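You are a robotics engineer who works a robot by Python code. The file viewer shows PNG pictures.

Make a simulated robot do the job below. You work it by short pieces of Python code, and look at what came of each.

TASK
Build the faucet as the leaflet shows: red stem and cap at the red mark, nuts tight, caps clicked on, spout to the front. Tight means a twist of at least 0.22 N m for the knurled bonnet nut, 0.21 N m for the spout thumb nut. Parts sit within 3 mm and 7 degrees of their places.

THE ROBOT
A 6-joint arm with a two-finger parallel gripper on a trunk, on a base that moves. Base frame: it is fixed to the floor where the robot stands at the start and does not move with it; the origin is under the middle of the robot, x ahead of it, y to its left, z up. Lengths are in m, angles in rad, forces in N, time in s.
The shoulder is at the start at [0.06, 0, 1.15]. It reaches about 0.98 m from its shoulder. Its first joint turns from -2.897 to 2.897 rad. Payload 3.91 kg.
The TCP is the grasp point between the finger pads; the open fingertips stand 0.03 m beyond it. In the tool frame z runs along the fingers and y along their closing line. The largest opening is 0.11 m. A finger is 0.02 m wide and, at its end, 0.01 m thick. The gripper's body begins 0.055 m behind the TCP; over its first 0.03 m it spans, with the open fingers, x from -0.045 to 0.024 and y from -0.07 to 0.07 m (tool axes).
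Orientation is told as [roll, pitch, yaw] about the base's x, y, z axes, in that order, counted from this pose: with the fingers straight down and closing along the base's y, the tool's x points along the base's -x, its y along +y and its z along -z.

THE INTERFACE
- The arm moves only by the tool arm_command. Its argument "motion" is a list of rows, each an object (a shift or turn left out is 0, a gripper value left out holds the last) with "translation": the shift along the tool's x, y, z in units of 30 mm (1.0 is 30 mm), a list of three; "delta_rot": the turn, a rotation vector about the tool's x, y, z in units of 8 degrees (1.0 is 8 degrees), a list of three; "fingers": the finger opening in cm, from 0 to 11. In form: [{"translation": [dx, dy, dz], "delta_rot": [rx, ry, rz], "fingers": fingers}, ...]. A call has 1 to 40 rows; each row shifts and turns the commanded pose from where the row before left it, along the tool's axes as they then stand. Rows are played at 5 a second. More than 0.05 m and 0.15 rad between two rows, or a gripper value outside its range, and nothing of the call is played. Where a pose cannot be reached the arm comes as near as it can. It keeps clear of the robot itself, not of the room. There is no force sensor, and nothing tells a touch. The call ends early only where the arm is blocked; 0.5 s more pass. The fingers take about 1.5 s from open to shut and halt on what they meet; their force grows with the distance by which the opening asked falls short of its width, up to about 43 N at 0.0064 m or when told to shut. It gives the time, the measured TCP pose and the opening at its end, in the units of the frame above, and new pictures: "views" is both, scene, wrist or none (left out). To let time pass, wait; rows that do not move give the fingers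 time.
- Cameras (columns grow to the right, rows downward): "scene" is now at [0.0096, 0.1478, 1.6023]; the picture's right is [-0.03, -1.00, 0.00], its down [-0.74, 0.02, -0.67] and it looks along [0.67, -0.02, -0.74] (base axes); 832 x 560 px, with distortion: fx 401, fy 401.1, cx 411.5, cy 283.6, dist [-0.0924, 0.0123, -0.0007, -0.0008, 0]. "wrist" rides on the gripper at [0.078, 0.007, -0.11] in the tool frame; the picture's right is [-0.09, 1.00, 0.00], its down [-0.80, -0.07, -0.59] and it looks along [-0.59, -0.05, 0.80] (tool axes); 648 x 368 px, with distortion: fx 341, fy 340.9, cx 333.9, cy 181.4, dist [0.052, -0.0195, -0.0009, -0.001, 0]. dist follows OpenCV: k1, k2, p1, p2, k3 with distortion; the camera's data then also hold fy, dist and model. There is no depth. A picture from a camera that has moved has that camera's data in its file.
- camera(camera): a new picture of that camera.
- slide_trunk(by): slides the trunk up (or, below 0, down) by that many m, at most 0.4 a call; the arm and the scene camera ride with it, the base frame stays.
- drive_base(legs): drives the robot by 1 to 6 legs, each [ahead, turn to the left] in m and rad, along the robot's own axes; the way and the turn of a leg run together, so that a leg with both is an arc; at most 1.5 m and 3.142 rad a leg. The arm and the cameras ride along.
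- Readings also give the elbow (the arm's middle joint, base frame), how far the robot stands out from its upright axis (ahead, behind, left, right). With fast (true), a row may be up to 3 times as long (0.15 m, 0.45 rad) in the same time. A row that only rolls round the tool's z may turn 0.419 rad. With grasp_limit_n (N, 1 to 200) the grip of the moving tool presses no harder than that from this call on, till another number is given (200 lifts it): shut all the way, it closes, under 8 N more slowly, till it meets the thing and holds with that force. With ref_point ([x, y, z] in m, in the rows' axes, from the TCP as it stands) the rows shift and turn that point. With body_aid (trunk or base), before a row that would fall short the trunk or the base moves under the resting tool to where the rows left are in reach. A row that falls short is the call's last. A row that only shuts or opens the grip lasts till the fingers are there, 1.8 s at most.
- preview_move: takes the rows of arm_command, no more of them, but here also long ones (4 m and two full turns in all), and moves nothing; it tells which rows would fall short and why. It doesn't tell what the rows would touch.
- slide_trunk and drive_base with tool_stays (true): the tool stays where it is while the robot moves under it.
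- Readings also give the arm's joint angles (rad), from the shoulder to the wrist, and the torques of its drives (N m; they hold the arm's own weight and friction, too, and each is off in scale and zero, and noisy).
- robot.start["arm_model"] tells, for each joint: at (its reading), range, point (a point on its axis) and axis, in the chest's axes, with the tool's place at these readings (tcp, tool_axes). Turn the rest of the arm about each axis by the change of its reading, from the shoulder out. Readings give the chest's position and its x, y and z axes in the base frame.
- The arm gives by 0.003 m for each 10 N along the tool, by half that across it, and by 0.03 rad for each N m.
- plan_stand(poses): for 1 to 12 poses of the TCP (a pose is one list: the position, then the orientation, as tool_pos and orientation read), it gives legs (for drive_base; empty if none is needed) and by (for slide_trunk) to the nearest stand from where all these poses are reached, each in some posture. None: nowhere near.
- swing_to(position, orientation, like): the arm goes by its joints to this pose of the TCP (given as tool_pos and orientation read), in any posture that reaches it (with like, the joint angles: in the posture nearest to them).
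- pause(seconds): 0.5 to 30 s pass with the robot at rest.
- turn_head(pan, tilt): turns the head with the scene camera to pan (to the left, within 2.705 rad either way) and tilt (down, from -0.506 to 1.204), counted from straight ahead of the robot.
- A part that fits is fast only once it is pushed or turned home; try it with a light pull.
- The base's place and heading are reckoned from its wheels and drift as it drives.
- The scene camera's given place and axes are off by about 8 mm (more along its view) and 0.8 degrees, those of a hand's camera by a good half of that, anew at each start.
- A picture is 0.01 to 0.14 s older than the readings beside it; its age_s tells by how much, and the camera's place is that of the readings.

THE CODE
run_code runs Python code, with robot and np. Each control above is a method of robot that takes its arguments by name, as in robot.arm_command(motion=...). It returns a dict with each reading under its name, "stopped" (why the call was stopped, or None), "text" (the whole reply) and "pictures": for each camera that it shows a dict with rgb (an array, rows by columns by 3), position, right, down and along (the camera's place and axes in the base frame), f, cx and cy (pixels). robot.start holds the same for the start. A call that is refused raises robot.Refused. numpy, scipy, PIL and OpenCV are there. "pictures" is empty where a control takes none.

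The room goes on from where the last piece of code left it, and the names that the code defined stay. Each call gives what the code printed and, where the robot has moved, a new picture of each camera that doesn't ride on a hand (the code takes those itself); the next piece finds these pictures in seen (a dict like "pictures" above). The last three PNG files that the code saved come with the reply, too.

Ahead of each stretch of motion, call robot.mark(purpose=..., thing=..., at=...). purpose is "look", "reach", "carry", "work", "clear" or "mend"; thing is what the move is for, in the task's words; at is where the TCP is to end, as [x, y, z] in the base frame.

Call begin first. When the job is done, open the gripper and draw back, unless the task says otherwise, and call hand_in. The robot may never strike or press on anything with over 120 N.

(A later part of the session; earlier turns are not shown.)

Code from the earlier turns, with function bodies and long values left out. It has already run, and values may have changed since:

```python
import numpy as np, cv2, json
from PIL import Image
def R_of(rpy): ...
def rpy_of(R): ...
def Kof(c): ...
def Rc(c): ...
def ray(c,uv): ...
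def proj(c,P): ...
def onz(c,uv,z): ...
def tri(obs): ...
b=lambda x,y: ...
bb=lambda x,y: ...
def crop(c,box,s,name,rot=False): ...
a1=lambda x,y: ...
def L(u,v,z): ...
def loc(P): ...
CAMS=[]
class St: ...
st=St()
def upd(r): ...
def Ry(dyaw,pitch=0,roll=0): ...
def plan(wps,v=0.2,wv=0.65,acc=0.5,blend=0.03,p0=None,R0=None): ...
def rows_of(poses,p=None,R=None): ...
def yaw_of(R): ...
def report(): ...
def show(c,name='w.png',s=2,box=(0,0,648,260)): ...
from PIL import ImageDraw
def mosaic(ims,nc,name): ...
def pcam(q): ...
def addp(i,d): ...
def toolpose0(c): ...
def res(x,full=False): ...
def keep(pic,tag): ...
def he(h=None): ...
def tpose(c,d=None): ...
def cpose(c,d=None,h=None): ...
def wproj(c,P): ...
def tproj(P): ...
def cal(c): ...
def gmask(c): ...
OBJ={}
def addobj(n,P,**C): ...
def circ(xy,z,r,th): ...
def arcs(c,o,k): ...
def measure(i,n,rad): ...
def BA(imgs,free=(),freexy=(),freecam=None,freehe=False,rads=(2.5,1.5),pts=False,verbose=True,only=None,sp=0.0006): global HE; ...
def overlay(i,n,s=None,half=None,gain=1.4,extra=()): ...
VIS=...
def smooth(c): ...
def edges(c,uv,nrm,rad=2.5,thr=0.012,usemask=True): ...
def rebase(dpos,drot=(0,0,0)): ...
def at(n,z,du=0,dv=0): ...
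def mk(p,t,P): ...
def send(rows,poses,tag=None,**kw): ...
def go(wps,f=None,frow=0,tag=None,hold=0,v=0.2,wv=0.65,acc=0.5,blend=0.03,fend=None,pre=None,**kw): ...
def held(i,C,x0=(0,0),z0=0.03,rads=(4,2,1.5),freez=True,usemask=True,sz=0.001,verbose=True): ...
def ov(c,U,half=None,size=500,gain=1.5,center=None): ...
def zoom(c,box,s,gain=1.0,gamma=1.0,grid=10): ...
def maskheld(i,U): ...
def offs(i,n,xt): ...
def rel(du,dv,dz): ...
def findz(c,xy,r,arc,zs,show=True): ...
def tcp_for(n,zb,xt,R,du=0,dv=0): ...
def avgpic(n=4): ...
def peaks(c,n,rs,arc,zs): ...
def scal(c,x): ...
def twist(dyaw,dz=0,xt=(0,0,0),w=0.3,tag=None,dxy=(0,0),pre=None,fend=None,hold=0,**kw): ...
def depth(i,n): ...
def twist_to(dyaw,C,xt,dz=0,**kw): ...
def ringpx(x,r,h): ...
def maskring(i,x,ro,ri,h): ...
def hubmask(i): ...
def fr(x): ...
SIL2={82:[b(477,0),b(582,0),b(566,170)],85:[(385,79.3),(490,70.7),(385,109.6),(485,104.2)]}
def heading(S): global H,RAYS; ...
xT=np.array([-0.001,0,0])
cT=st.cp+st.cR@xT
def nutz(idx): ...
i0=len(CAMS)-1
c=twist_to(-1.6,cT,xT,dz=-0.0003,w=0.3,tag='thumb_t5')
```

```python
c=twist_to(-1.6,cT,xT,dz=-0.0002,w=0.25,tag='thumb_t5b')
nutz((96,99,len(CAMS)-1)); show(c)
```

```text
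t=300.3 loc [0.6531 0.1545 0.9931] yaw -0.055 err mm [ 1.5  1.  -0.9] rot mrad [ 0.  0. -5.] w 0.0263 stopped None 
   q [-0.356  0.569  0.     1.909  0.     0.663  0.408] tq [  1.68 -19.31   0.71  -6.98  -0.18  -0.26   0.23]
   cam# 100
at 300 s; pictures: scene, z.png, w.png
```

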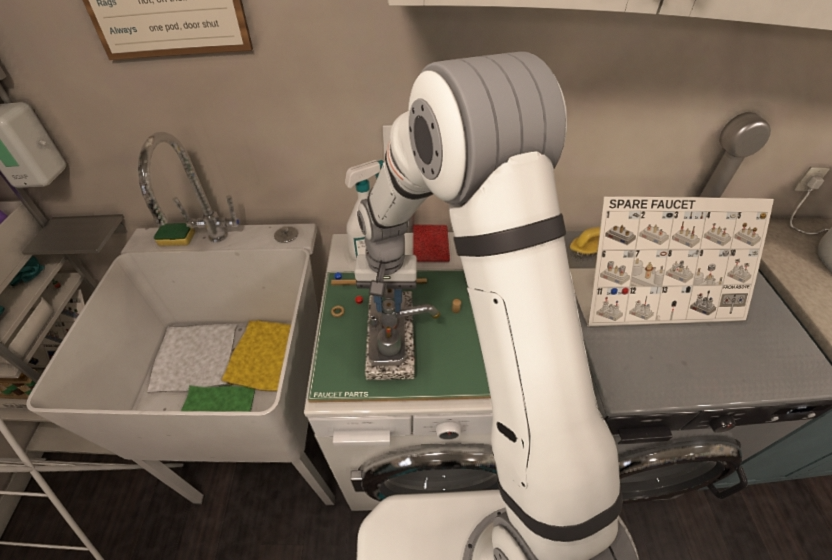

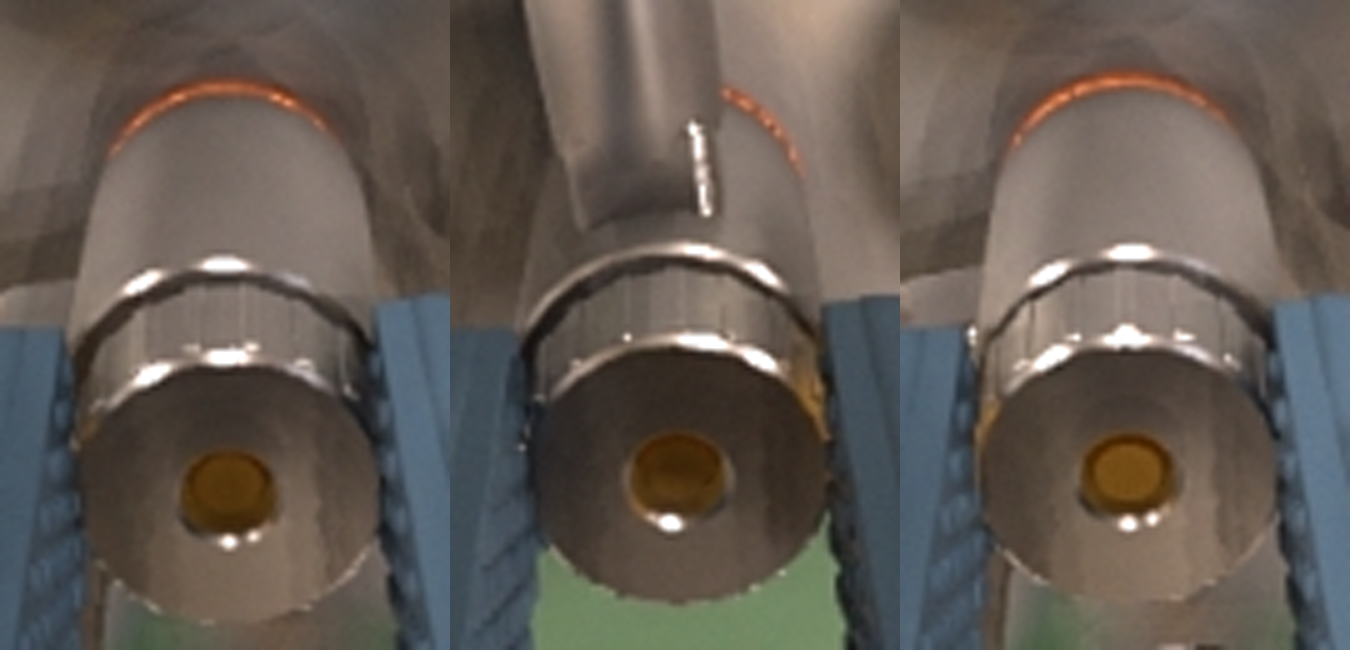

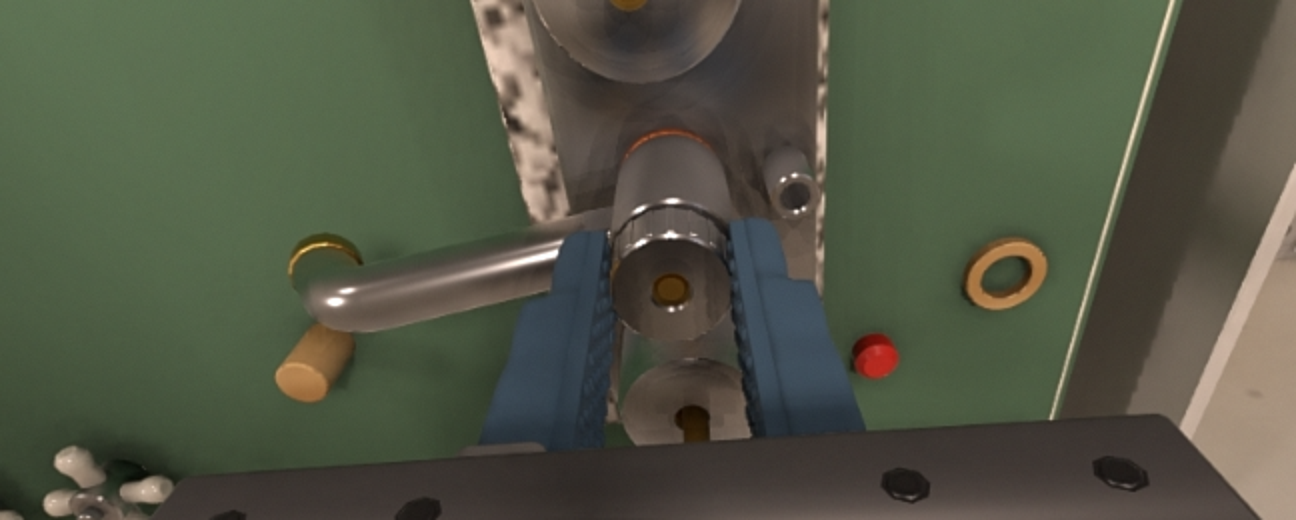

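```python
c=twist_to(-1.2,cT,xT,dz=-0.0001,w=0.22,tag='thumb_t5c')
nutz((99,100,len(CAMS)-1)); show(c)
```

```text
t=302.1 loc [0.6541 0.1542 0.9912] yaw -1.245 err mm [ 1.8 -0.1 -2.7] rot mrad [ 1.3 -3.8  5. ] w 0.0270 stopped None 
   q [-0.358  0.569  0.     1.909 -0.002  0.658  1.602] tq [ -0.57 -19.59   0.71  -5.69   0.34   0.07   0.32]
   cam# 101
at 302 s; pictures: scene, z.png, w.png
```

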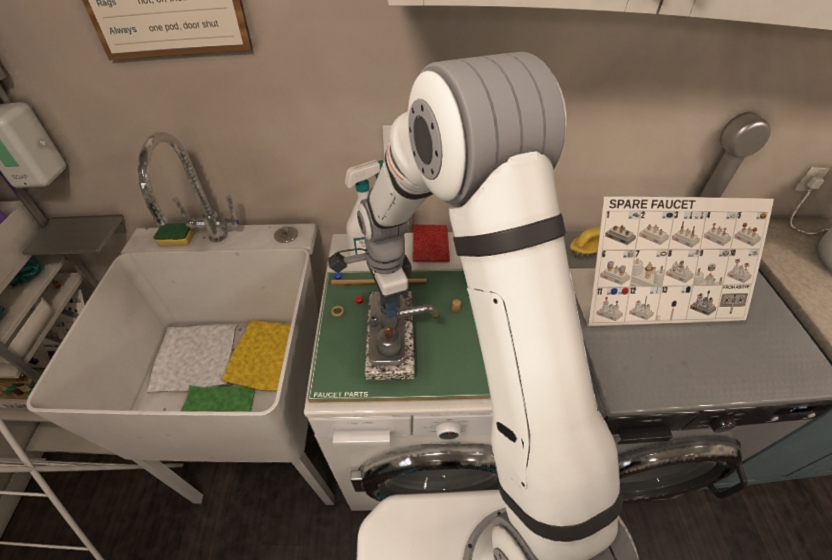

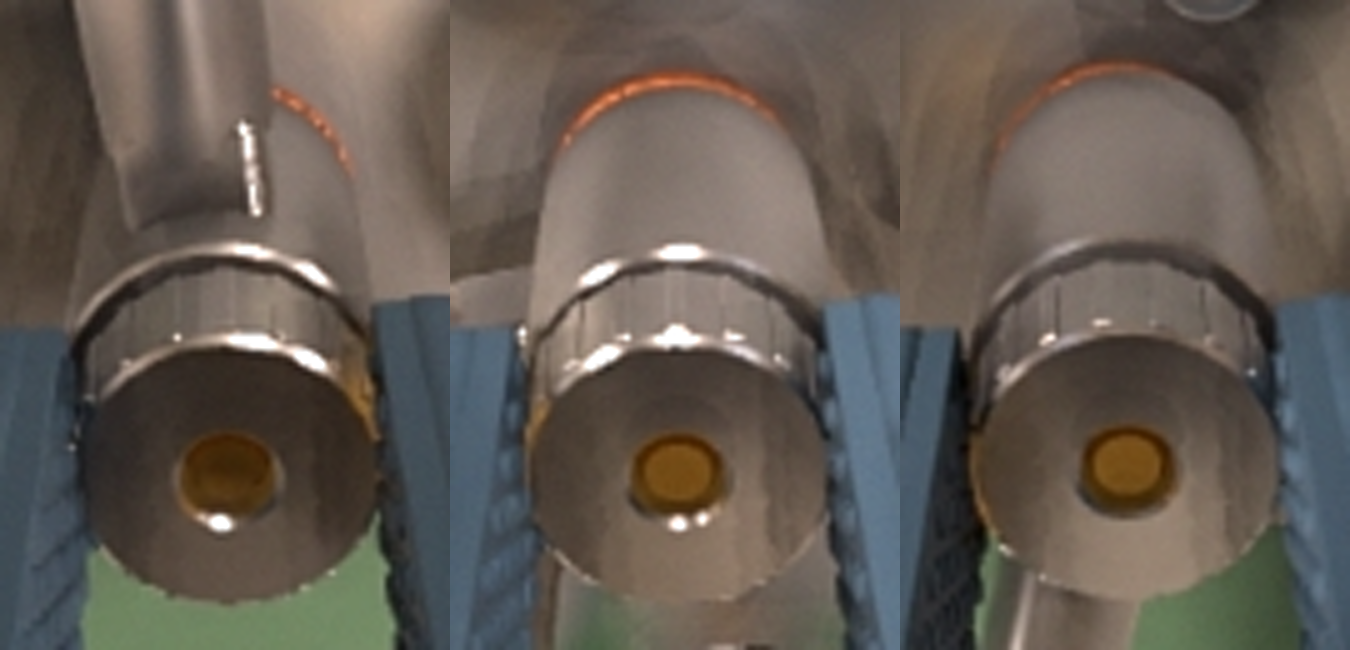

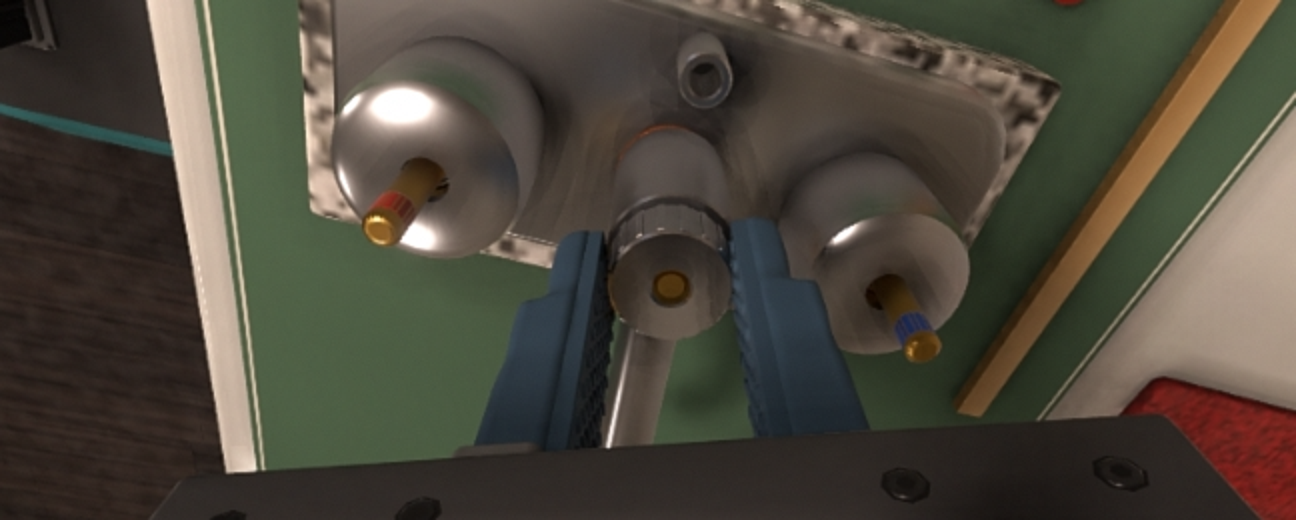

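```python
mk('work','thumb nut',st.cp)
c=twist(-0.05,xt=xT,pre=0,hold=1,tag='thumb_tight1',grasp_limit_n=45)
print(st.tq[6]); nutz((100,101,len(CAMS)-1))
```

```text
t=302.9 loc [0.6542 0.1543 0.9913] yaw -1.292 err mm [ 1.9 -0.  -2.6] rot mrad [2.9 0.8 8. ] w 0.0267 stopped None 
   q [-0.356  0.571  0.     1.908  0.002  0.663  1.646] tq [ -0.13 -19.61   0.65  -6.17   0.53   0.15   0.55]
   cam# 102
0.55
at 303 s; pictures: scene, z.png
```

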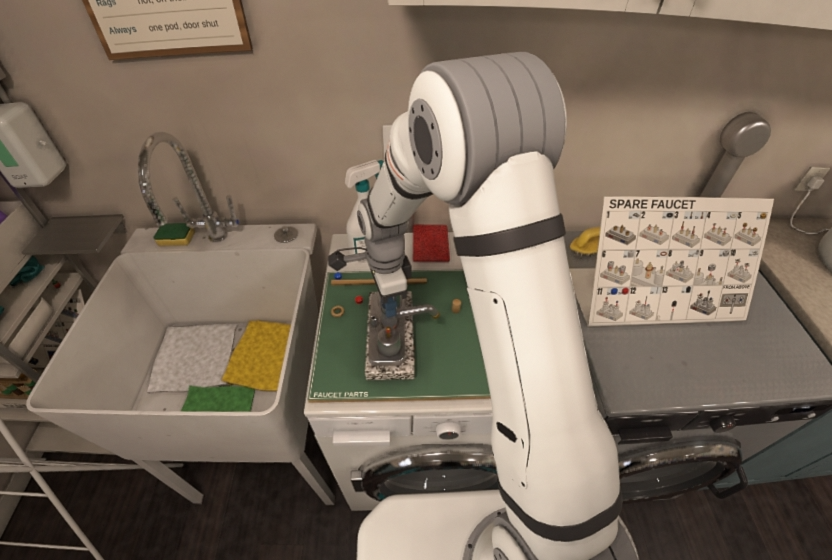

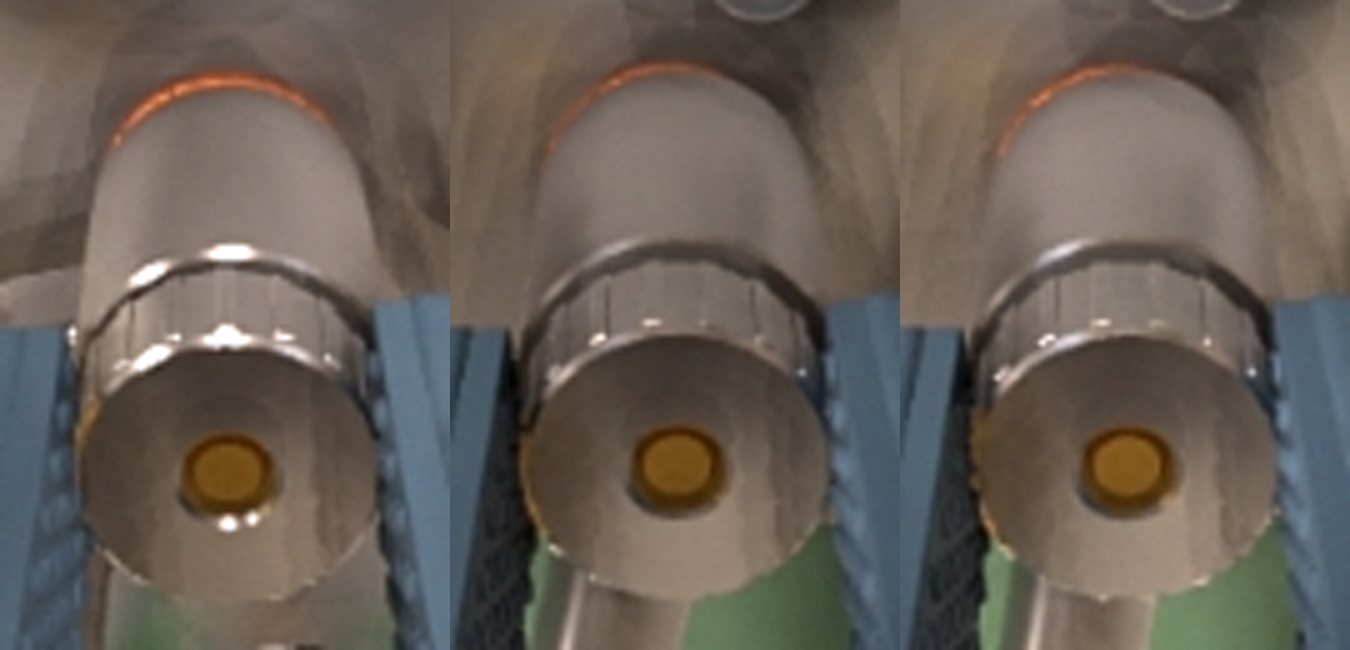

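```python
r=robot.camera(camera='wrist'); print([k for k in r.keys()])
print(SIL2)
show(CAMS[102])
```

```text
['stopped', 'text', 'taken', 'pictures']
{82: [(238.25, -0.25), (290.75, -0.25), (282.75, 84.75)], 85: [(385, 79.3), (490, 70.7), (385, 109.6), (485, 104.2)]}
at 303 s; pictures: w.png
```

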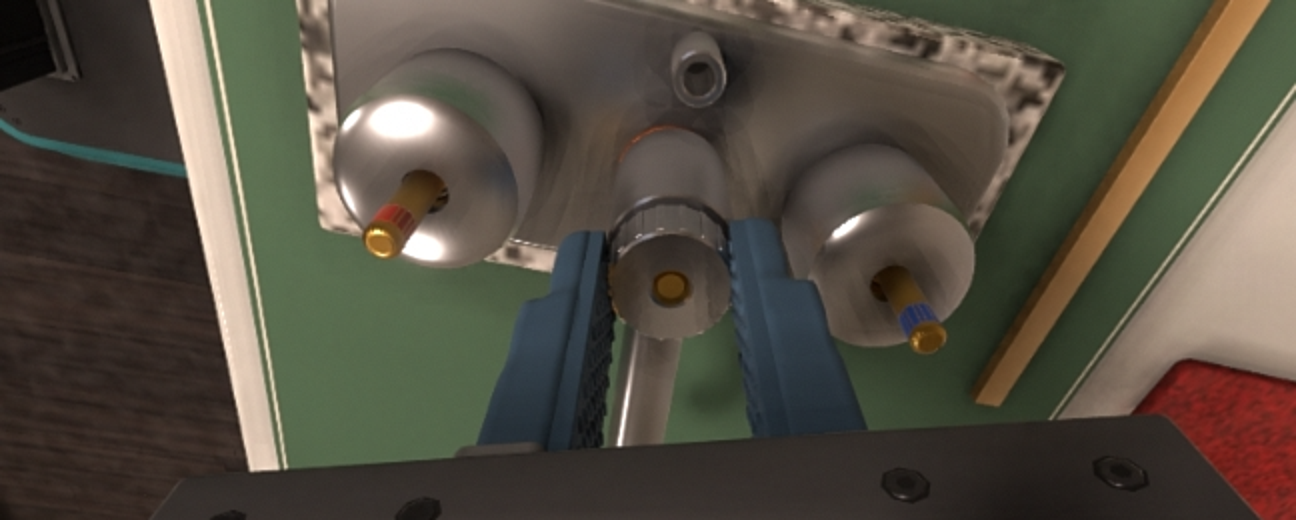

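```python
r=robot.pause(seconds=0.5); print(r['joint torques'])
print({k:v for k,v in OBJ.items() if k in('topR','topB','guide','hubN','post','ring','redcap','bluecap')})
zoom(CAMS[102],(290,160,360,230),12,1.5)
```

```text
[0.0, -19.94, 0.83, -6.79, 0.76, 0.8, 0.27]
{'guide': {'xy': array([0.5926, 0.336 ]), 'C': {'o': [np.float64(0.9298937091105314), np.float64(0.0064826017003379735), 'far'], 'i': [np.float64(0.9298937091105314), np.float64(0.0038532863068586674), 'near', 'o']}}, 'post': {'xy': array([0.6002, 0.303 ]), 'C': {'o': [np.float64(0.9567857362241758), np.float64(0.009966018386885845), 'far'], 's': [np.float64(0.9714600883221515), np.float64(0.0029942885111927248), 'all'], 'f': [np.float64(0.9086076749492076), np.float64(0.009919582732374201), 'near']}}, 'topR': {'xy': array([0.542 , 0.2899]), 'C': {'b0': [0.9663, 0.00405, 'near'], 'b1': [0.9748, 0.00405, 'near'], 't': [0.9755, 0.0039, 'far']}}, 'topB': {'xy': array([0.6589, 0.3167]), 'C': {'b0': [0.9663, 0.00405, 'near'], 'b1': [0.9748, 0.00405, 'near'], 't': [0.9755, 0.0039, 'far']}}, 'ring': {'xy': array([0.6439, 0.4415]), 'C': {'o': [np.float64(0.8664237674204766), np.float64(0.014762363961927902), 'far'], 'i': [np.float64(0.8664237674204766), np.float64(0.009612901839834744), 'near', 'o']}}, 'redcap': {'xy': array([0.6869, 0.4011]), 'C': {'t': [np.float64(0.8697488495068058), np.float64(0.00892285047298944), 'far'], 'b': [np.float64(0.8613920158379048), np.float64(0.008840926941735317), 'near']}}, 'bluecap': {'xy': array([0.7528, 0.4757]), 'C': {'t': [np.float64(0.8702671554337016), np.float64(0.008968246879783107), 'far'], 'b': [np.float64(0.8617307456869379), np.float64(0.008915628379038879), 'near']}}, 'hubN': {'xy': array([0.6002, 0.303 ]), 'C': {'o': [0.9585, 0.0157, 'near'], 'i': [0.9585, 0.0105, 'near']}}}
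at 303 s; pictures: scene
```

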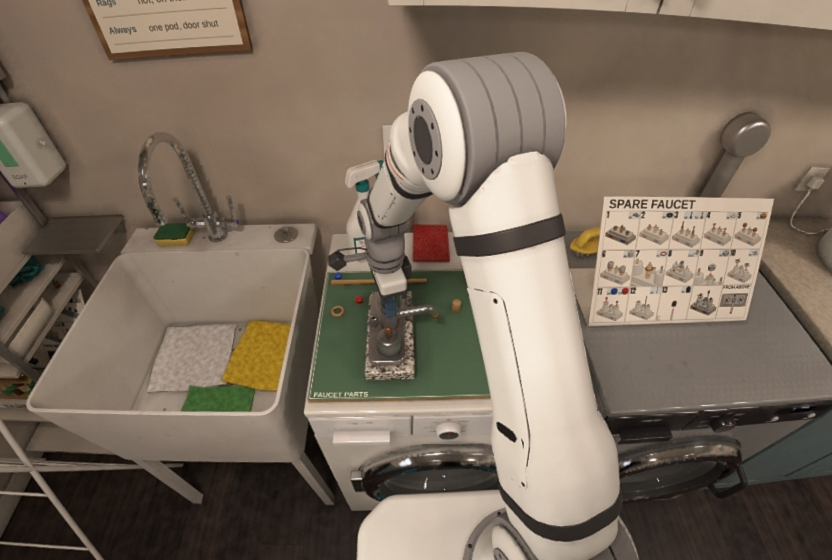

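```python
upd(r); report()
c=twist(-0.1,xt=xT,hold=1,tag='thumb_tight2')
r=robot.pause(seconds=0.5); upd(r); report()
keep(robot.camera(camera='wrist')['pictures']['wrist'],'thumb_tight2b')
nutz((102,103,104)); show(CAMS[104])
```

```text
t=303.4 loc [0.6541 0.1543 0.9913] yaw -1.293 err mm [ 1.8 -0.  -2.6] rot mrad [ 0.3 -1.   7. ] w 0.0267 stopped None 
   q [-0.356  0.571  0.     1.908  0.     0.661  1.649] tq [  0.   -19.94   0.83  -6.79   0.76   0.8    0.27]
t=304.1 loc [0.6544 0.155  0.9903] yaw -1.389 err mm [ 2.   0.6 -3.6] rot mrad [-0.5 -3.1 11. ] w 0.0268 stopped None 
   q [-0.358  0.569  0.     1.909  0.     0.658  1.745] tq [  0.51 -19.4    0.55  -5.56   0.55   0.25   0.62]
   cam# 103
t=304.6 loc [0.6544 0.155  0.9903] yaw -1.391 err mm [ 2.   0.6 -3.6] rot mrad [ 0.7 -3.9  9. ] w 0.0268 stopped None 
   q [-0.358  0.569  0.     1.909  0.     0.66   1.747] tq [  0.35 -19.05   0.7   -5.42   0.23  -0.05   0.56]
at 305 s; pictures: scene, z.png, w.png
```

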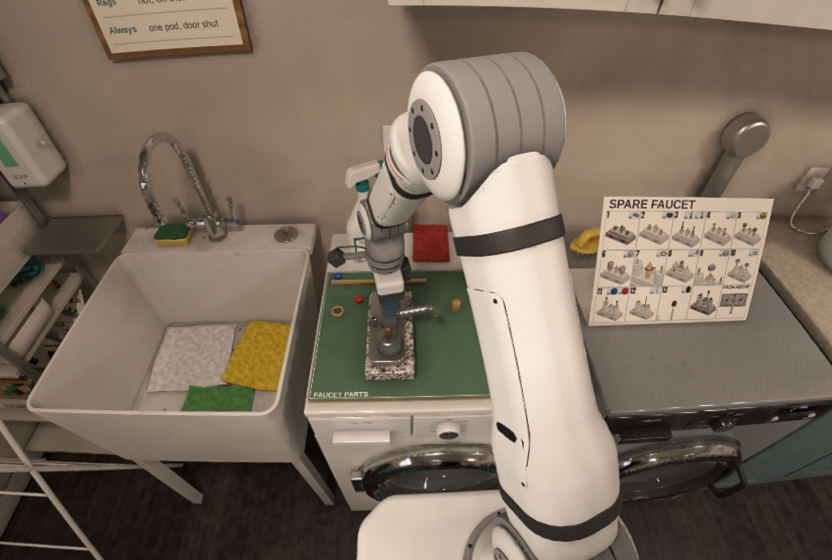

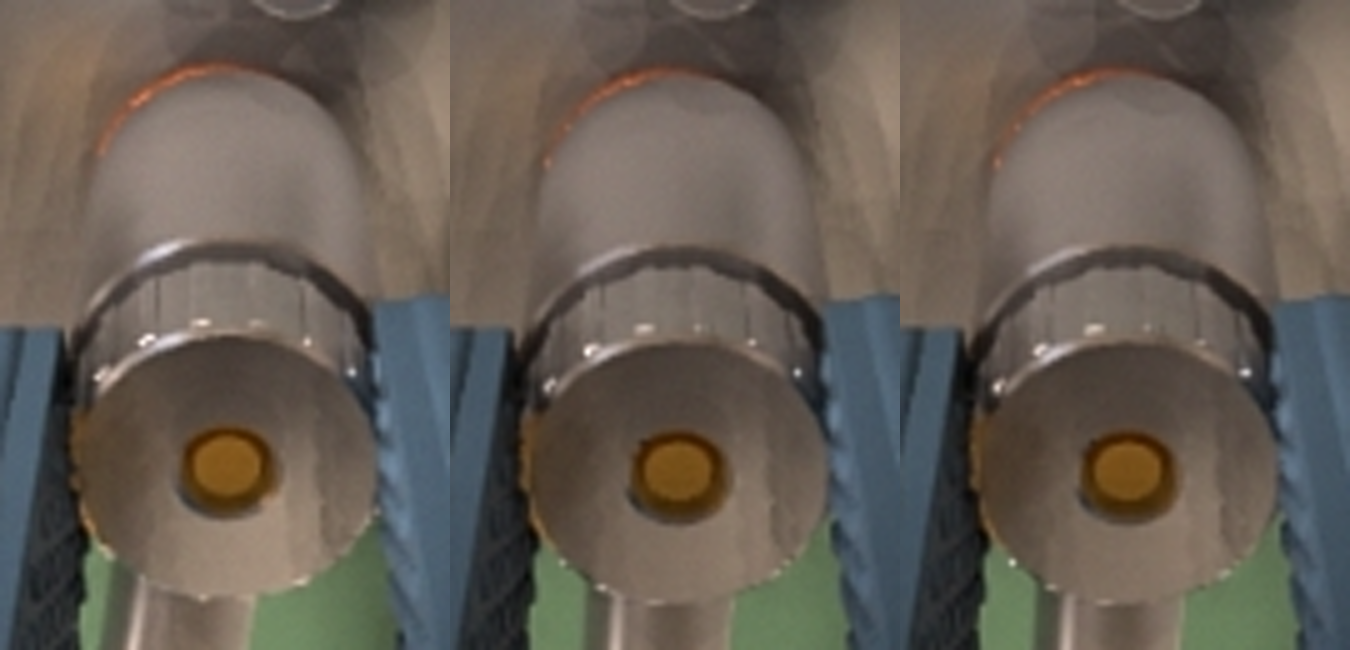

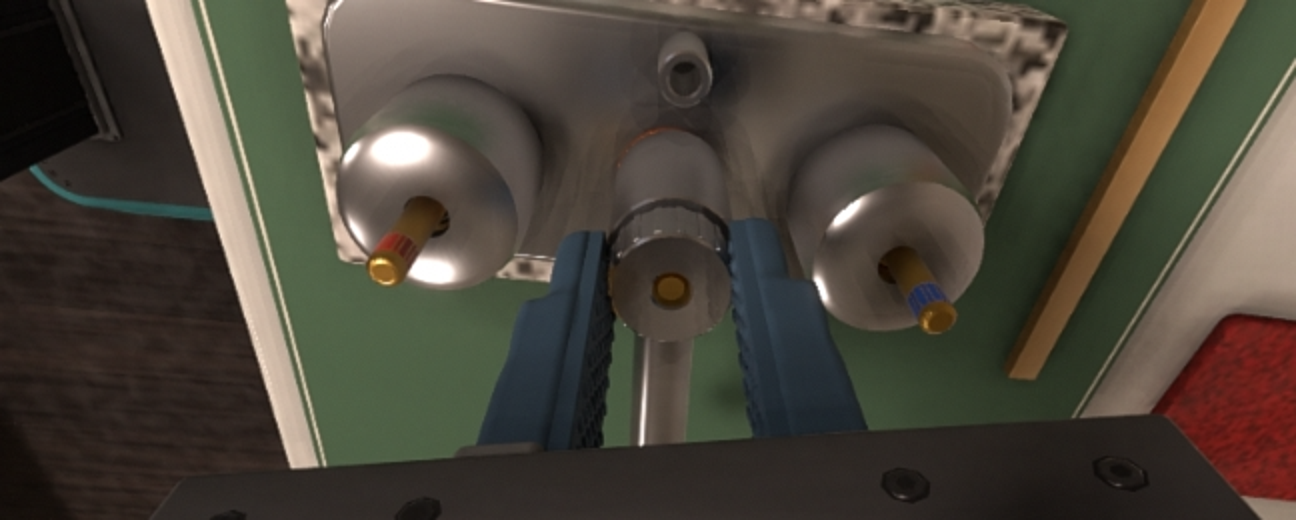

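```python
VIS[104]=['topR','topB','guide']; VIS[100]=['guide','ring','redcap']; VIS[96]=['guide','ring','redcap']; VIS[99]=['topR','topB']
BA([96,99,100,104])
mosaic([overlay(104,'topR',300),overlay(104,'topB',300),overlay(104,'guide',300),overlay(100,'guide',300),overlay(100,'ring',300),overlay(100,'redcap',300),overlay(99,'topR',300),overlay(99,'topB',300)],4,'m.png')
g=CAMS[104]['rgb'].astype(float)
for y in (175,195,218):
    gr=g[y-1:y+2].mean(0); s=gr[:,1]-(gr[:,0]+gr[:,2])/2
    print(y,[(x,int(s[x])) for x in range(311,350)])
zoom(CAMS[104],(300,160,365,228),12,1.5).save('z.png')
```

```text
edge med px 0.22 n=305
 img 96 thumb_t4b tcp [0.6518 0.1544 0.9917] dp [ 0.1  -0.08  0.07] [0.2 0.  0.3] true-cmd [ 0.23  0.97 -2.13] [ 0.1  1.8 -0.7]
 img 99 thumb_t5 tcp [0.6543 0.1535 0.9925] dp [ 0.5   0.02 -0.13] [ 0.  -0.1  0.2] true-cmd [ 1.72  1.09 -1.71] [-0.2 -0.7 -5.4]
 img 100 thumb_t5b tcp [0.6523 0.1544 0.9932] dp [-0.32  0.02 -0.23] [0.  0.1 0.3] true-cmd [ 0.76  1.01 -0.84] [-0.6 -0.4 -5.4]
 img 104 thumb_tight2b tcp [0.6539 0.1554 0.9915] dp [0.08 0.08 0.22] [0.1 0.1 0.3] true-cmd [ 1.52  1.   -2.43] [ 0.8 -3.6  8. ]
175 [(311, 20), (312, 20), (313, 20), (314, 19), (315, 18), (316, 14), (317, 11), (318, 8), (319, 6), (320, 3), (321, 2), (322, 0), (323, -1), (324, -1), (325, -2), (326, -2), (327, -1), (328, 0), (329, 0), (330, -1), (331, -1), (332, 0), (333, 0), (334, 0), (335, 0), (336, 0), (337, 0), (338, -1), (339, -1), (340, -1), (341, -1), (342, 0), (343, 0), (344, 1), (345, 5), (346, 11), (347, 16), (348, 18), (349, 19)]
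195 [(311, 19), (312, 20), (313, 19), (314, 17), (315, 13), (316, 10), (317, 6), (318, 3), (319, 2), (320, 0), (321, -1), (322, -2), (323, -2), (324, -2), (325, -2), (326, -2), (327, -1), (328, -1), (329, -1), (330, 0), (331, 0), (332, 0), (333, 0), (334, 0), (335, 0), (336, -1), (337, -1), (338, -1), (339, -1), (340, 0), (341, 0), (342, 1), (343, 3), (344, 9), (345, 14), (346, 16), (347, 17), (348, 18), (349, 18)]
218 [(311, 20), (312, 19), (313, 17), (314, 13), (315, 8), (316, 3), (317, 1), (318, 0), (319, 0), (320, -2), (321, -2), (322, -2), (323, -2), (324, -2), (325, -2), (326, -1), (327, -2), (328, 0), (329, 0), (330, 0), (331, 0), (332, -1), (333, -1), (334, -1), (335, -1), (336, -1), (337, 0), (338, 0), (339, 0), (340, 1), (341, 4), (342, 9), (343, 15), (344, 18), (345, 19), (346, 19), (347, 20), (348, 19), (349, 19)]
at 305 s; pictures: m.png, z.png
```

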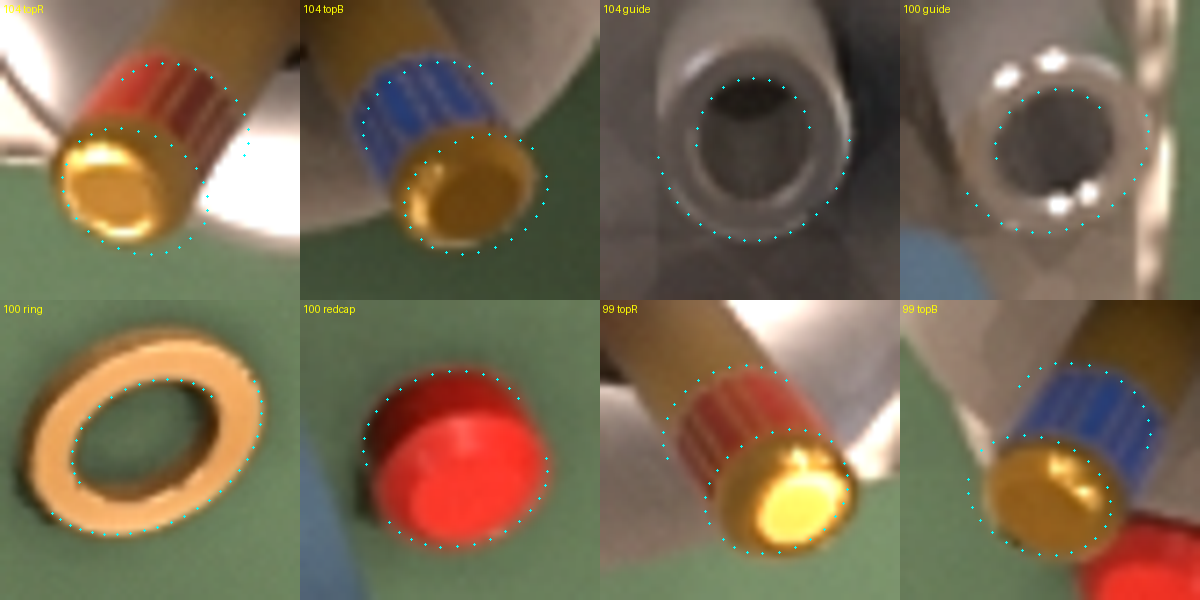

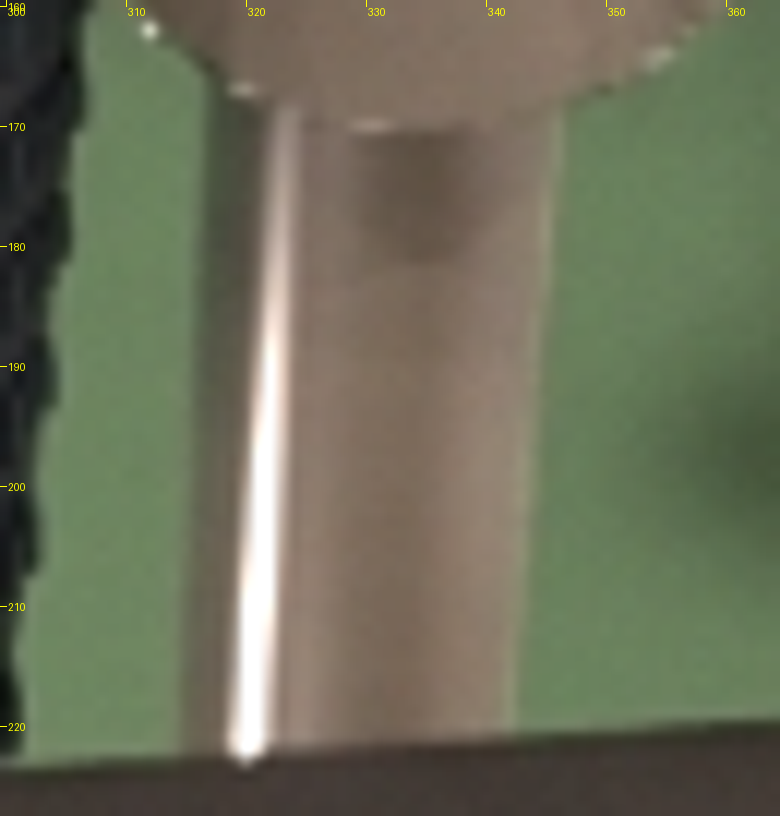

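```python
heading({104:[(316.4,175),(345.6,175),(315.5,195),(344.0,195),(314.4,218),(342.1,218)]})
for i in (90,91,93,95,97,99,101,102,104):
    VIS[i]=[]
VIS[90]=VIS[91]=VIS[93]=['topB','guide']; VIS[95]=VIS[99]=['topR','topB']; VIS[97]=VIS[101]=VIS[102]=VIS[104]=['topR','topB','guide']
for n in ('topR','topB'):
    OBJ[n]['C']={'b0':[0.9673,0.004,'near'],'b1':[0.9758,0.004,'near'],'t':[0.9775,0.004,'far']}
BA([90,91,93,95,97,99,101,102,104],free=['topR','topB'],rads=(3,2,1.5))
mosaic([overlay(i,n,300) for i in (95,97,101,104) for n in ('topR','topB')]+[overlay(i,'topB',300) for i in (90,91,93,99)],4,'m.png')
```

```text
heading -88.29556396941973 [0.9405 0.2522] [0.1 0.1 0.1 0.1 0.1 0.1 0.3 0.3]
edge med px 0.28 n=683
 img 91 thumb_t2 tcp [0.6553 0.1549 0.9936] dp [-0.4   0.6  -0.22] [-0.   0.   0.2] true-cmd [ 1.91  0.89 -1.14] [ 0.6  3.7 -5.6]
 img 93 thumb_t3 tcp [0.6539 0.154  0.9917] dp [-0.2   0.07  0.27] [-0.1  0.3  0.4] true-cmd [ 0.53 -0.   -2.02] [-0.4  4.6 -4.6]
 img 95 thumb_t4 tcp [0.6541 0.1523 0.9919] dp [ 0.74  0.14 -0.56] [ 0.  -0.1  0.1] true-cmd [ 1.53 -0.04 -2.01] [ 0.5 -2.1 -3.1]
 img 97 thumb_t4c tcp [0.655  0.1553 0.9911] dp [-0.3  -0.14 -0.07] [ 0.1 -0.2 -0.3] true-cmd [ 1.99  1.03 -2.58] [ 3.3 -1.6 -8.7]
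 img 99 thumb_t5 tcp [0.6542 0.1531 0.9928] dp [ 0.46 -0.33  0.11] [-0.   0.  -0.1] true-cmd [ 1.67  0.74 -1.48] [-0.2 -0.5 -5.6]
 img 101 thumb_t5c tcp [0.6539 0.1548 0.9919] dp [-0.24  0.33 -0.07] [0.1 0.1 0.2] true-cmd [ 1.61  0.52 -2.05] [ 0.8 -3.1  4.4]
 img 102 thumb_tight1 tcp [0.654 0.155 0.992] dp [-0.43 -0.44 -0.08] [-0.  -0.1 -0.2] true-cmd [ 1.69  0.67 -1.97] [1.2 0.8 7.2]
 img 104 thumb_tight2b tcp [0.6538 0.1554 0.9918] dp [-0.04  0.17  0.48] [ 0.1 -0.1 -0.1] true-cmd [ 1.41  1.08 -2.17] [ 0.8 -3.7  7.6]
  topR [0.5939 0.1555] sd [0.12 0.17] {'b0': (0.9661, 3.74), 'b1': (0.9734, 3.82), 't': (0.9748, 3.89)}
  topB [0.7141 0.1539] sd [0.14 0.13] {'b0': (0.9647, 3.44), 'b1': (0.9758, 3.92), 't': (0.9752, 4.04)}
at 305 s; pictures: m.png
```

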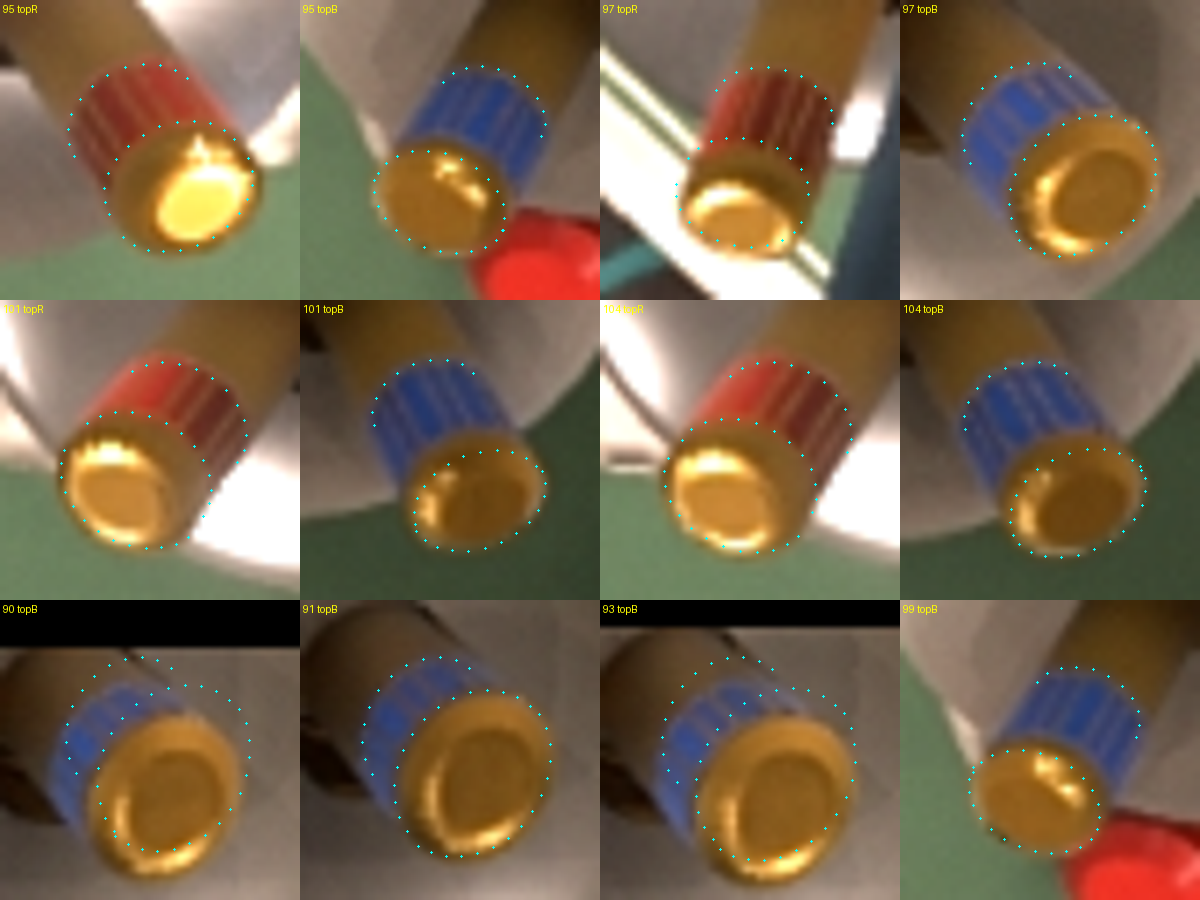

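```python
hA=L(0.788,-0.1323,0.88);hB=L(0.791,-0.215,0.88)
ims=[];info=[]
for i,c in enumerate(CAMS):
    for nm,P in (('hA',hA),('hB',hB)):
        try: u=wproj(c,P[None])[0]
        except Exception as e: continue
        cc=cal(c); d=np.linalg.norm(P-cc['position'])
        if (P-cc['position'])@cc['along']>0.05 and 15<u[0]<633 and 10<u[1]<215: info.append((i,nm,np.round(u),round(d,3)))
print(info)
def crop(i,P,half=45,size=330,gain=1.3,lab=''):
    u=wproj(CAMS[i],P[None])[0];box=(int(u[0])-half,int(u[1])-half,int(u[0])+half,int(u[1])+half)
    im=zoom(CAMS[i],box,size/(2*half),gain);ImageDraw.Draw(im).text((100,size-14),'%d %s'%(i,lab),fill=(0,255,255));return im
info.sort(key=lambda t:t[3])
mosaic([crop(i,hA if nm=='hA' else hB,lab=nm) for i,nm,u,d in info[:12]],4,'m.png')
```

```text
[(0, 'hA', array([309., 166.]), np.float64(0.579)), (0, 'hB', array([261., 171.]), np.float64(0.596)), (9, 'hA', array([ 80., 112.]), np.float64(0.372)), (15, 'hA', array([108., 149.]), np.float64(0.443)), (18, 'hA', array([365., 203.]), np.float64(0.35)), (19, 'hA', array([492., 206.]), np.float64(0.228)), (25, 'hA', array([274., 122.]), np.float64(0.407)), (50, 'hB', array([132., 202.]), np.float64(0.242)), (71, 'hA', array([ 58., 190.]), np.float64(0.232)), (73, 'hB', array([90., 63.]), np.float64(0.438)), (85, 'hB', array([356., 164.]), np.float64(0.443))]
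at 305 s; pictures: m.png
```

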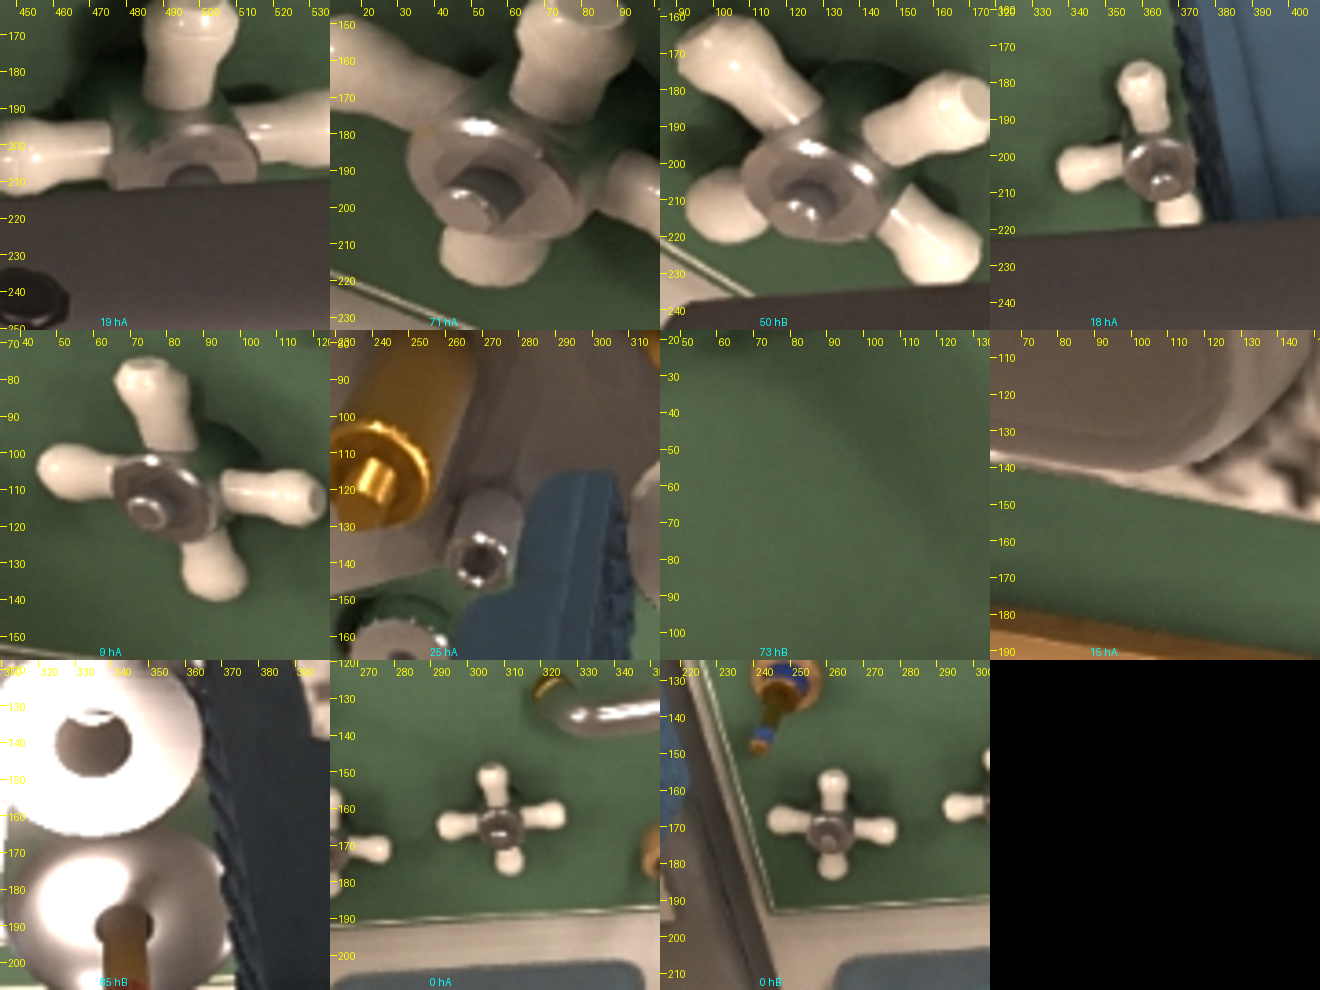

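```python
print([(i,c['tag']) for i,c in enumerate(CAMS)])
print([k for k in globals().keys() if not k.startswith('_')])
S0=seen['scene']['rgb']
Image.fromarray(cv2.resize(S0[190:330,580:780],None,fx=6.5,fy=6.5,interpolation=cv2.INTER_CUBIC)).save('z.png')
```

```text
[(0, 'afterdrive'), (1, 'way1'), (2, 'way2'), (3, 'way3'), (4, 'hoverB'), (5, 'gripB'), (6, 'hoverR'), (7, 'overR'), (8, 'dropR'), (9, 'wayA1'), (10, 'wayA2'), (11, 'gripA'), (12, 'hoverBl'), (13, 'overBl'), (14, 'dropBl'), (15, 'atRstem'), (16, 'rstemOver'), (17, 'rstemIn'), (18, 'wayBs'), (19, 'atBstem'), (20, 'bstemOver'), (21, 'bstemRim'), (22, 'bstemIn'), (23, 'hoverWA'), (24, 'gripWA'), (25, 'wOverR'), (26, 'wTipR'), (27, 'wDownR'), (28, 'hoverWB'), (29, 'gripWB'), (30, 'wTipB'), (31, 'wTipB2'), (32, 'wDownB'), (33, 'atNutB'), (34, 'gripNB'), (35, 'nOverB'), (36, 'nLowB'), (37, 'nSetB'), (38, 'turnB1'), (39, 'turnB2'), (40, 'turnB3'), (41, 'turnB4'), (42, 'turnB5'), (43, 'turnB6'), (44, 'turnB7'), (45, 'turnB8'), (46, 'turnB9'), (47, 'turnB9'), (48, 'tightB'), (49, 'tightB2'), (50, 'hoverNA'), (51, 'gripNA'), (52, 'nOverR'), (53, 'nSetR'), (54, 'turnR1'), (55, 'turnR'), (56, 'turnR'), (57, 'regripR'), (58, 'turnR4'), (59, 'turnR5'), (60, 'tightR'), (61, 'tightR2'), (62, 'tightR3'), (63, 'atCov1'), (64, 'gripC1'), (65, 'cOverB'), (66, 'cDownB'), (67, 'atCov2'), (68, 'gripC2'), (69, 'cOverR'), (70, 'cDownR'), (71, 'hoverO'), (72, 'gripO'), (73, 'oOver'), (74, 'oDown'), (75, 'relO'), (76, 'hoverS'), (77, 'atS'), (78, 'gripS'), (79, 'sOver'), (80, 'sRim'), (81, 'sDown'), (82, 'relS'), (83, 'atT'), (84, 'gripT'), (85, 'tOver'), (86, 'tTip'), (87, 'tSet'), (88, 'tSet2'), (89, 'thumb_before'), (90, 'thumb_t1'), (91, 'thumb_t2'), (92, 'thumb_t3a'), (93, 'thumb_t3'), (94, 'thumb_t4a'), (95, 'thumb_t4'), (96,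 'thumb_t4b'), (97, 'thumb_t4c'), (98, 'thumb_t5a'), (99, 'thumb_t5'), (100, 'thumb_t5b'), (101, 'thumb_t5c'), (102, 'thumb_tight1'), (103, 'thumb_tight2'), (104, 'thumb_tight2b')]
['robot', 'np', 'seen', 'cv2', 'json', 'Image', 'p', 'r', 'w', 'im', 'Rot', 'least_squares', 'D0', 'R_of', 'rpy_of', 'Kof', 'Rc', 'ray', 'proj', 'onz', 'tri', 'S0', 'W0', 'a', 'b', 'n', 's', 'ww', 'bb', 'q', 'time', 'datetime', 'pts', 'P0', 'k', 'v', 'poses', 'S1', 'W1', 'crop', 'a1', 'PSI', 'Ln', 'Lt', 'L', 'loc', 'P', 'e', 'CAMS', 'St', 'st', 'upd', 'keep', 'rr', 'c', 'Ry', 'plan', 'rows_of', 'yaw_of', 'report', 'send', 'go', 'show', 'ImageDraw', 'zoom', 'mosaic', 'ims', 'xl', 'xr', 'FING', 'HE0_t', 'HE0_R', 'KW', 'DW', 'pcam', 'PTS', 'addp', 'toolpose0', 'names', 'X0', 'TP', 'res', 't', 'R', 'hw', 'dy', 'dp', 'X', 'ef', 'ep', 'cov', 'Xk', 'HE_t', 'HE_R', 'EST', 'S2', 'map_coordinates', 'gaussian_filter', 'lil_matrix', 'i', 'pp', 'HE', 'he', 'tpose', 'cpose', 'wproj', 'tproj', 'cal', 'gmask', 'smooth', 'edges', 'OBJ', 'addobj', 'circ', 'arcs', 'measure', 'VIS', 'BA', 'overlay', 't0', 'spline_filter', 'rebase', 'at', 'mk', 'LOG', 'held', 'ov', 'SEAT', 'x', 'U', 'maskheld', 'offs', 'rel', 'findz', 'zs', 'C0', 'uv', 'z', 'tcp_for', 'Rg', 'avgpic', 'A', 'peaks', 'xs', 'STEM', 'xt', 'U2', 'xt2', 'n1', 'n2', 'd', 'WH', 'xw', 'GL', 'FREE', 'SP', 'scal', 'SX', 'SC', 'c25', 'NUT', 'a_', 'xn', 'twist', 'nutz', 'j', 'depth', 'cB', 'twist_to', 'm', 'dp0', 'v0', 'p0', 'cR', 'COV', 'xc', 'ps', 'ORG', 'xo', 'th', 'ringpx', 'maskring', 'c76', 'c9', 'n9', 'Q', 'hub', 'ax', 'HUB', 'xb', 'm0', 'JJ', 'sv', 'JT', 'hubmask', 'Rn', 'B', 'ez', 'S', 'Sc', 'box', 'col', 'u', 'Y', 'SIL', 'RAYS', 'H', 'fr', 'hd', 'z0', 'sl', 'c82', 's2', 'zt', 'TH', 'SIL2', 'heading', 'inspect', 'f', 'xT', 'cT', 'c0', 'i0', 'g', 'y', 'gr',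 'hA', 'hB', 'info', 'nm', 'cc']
at 305 s; pictures: z.png
```

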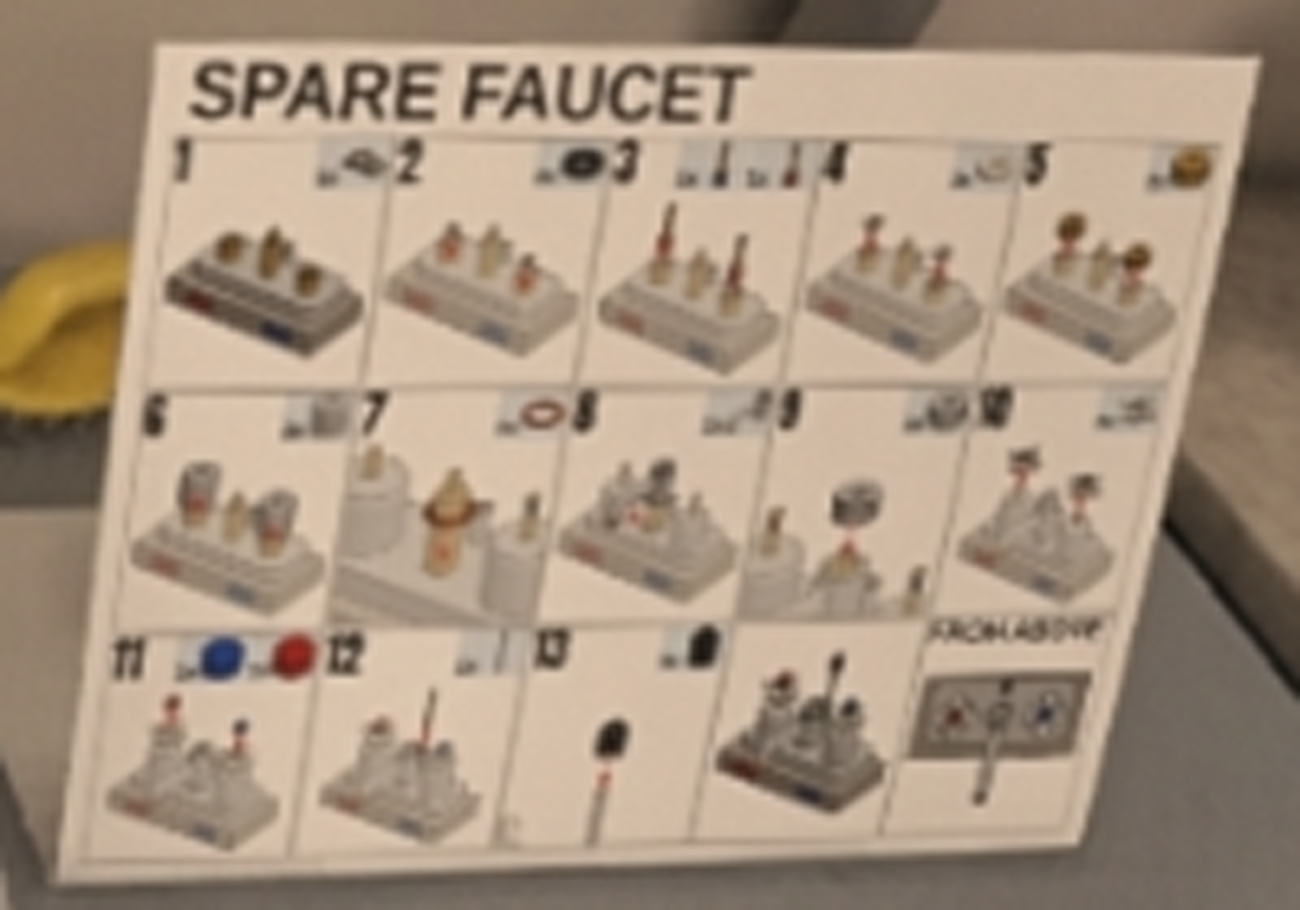

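```python
Pst=tri([(cal(CAMS[71]),(48.0,200.5)),(cal(CAMS[9]),(73.5,115.3)),(cal(CAMS[18]),(365.3,208))])
print(Pst if not isinstance(Pst,tuple) else Pst)
Pst=np.array(Pst[0] if isinstance(Pst,tuple) else Pst); print(loc(Pst))
ims=[crop(71,hA,half=62,size=600),crop(19,hA,half=62,size=600),crop(50,hB,half=62,size=600),crop(9,hA,half=48,size=600)]
mosaic(ims,2,'m.png')
```

```text
(array([0.7951, 0.0557, 0.8898]), [array([-0.4, -0.6]), array([-0.1,  0.2]), array([ 0.3, -0.1])])
[ 0.7861 -0.1317  0.8898]
at 305 s; pictures: m.png
```

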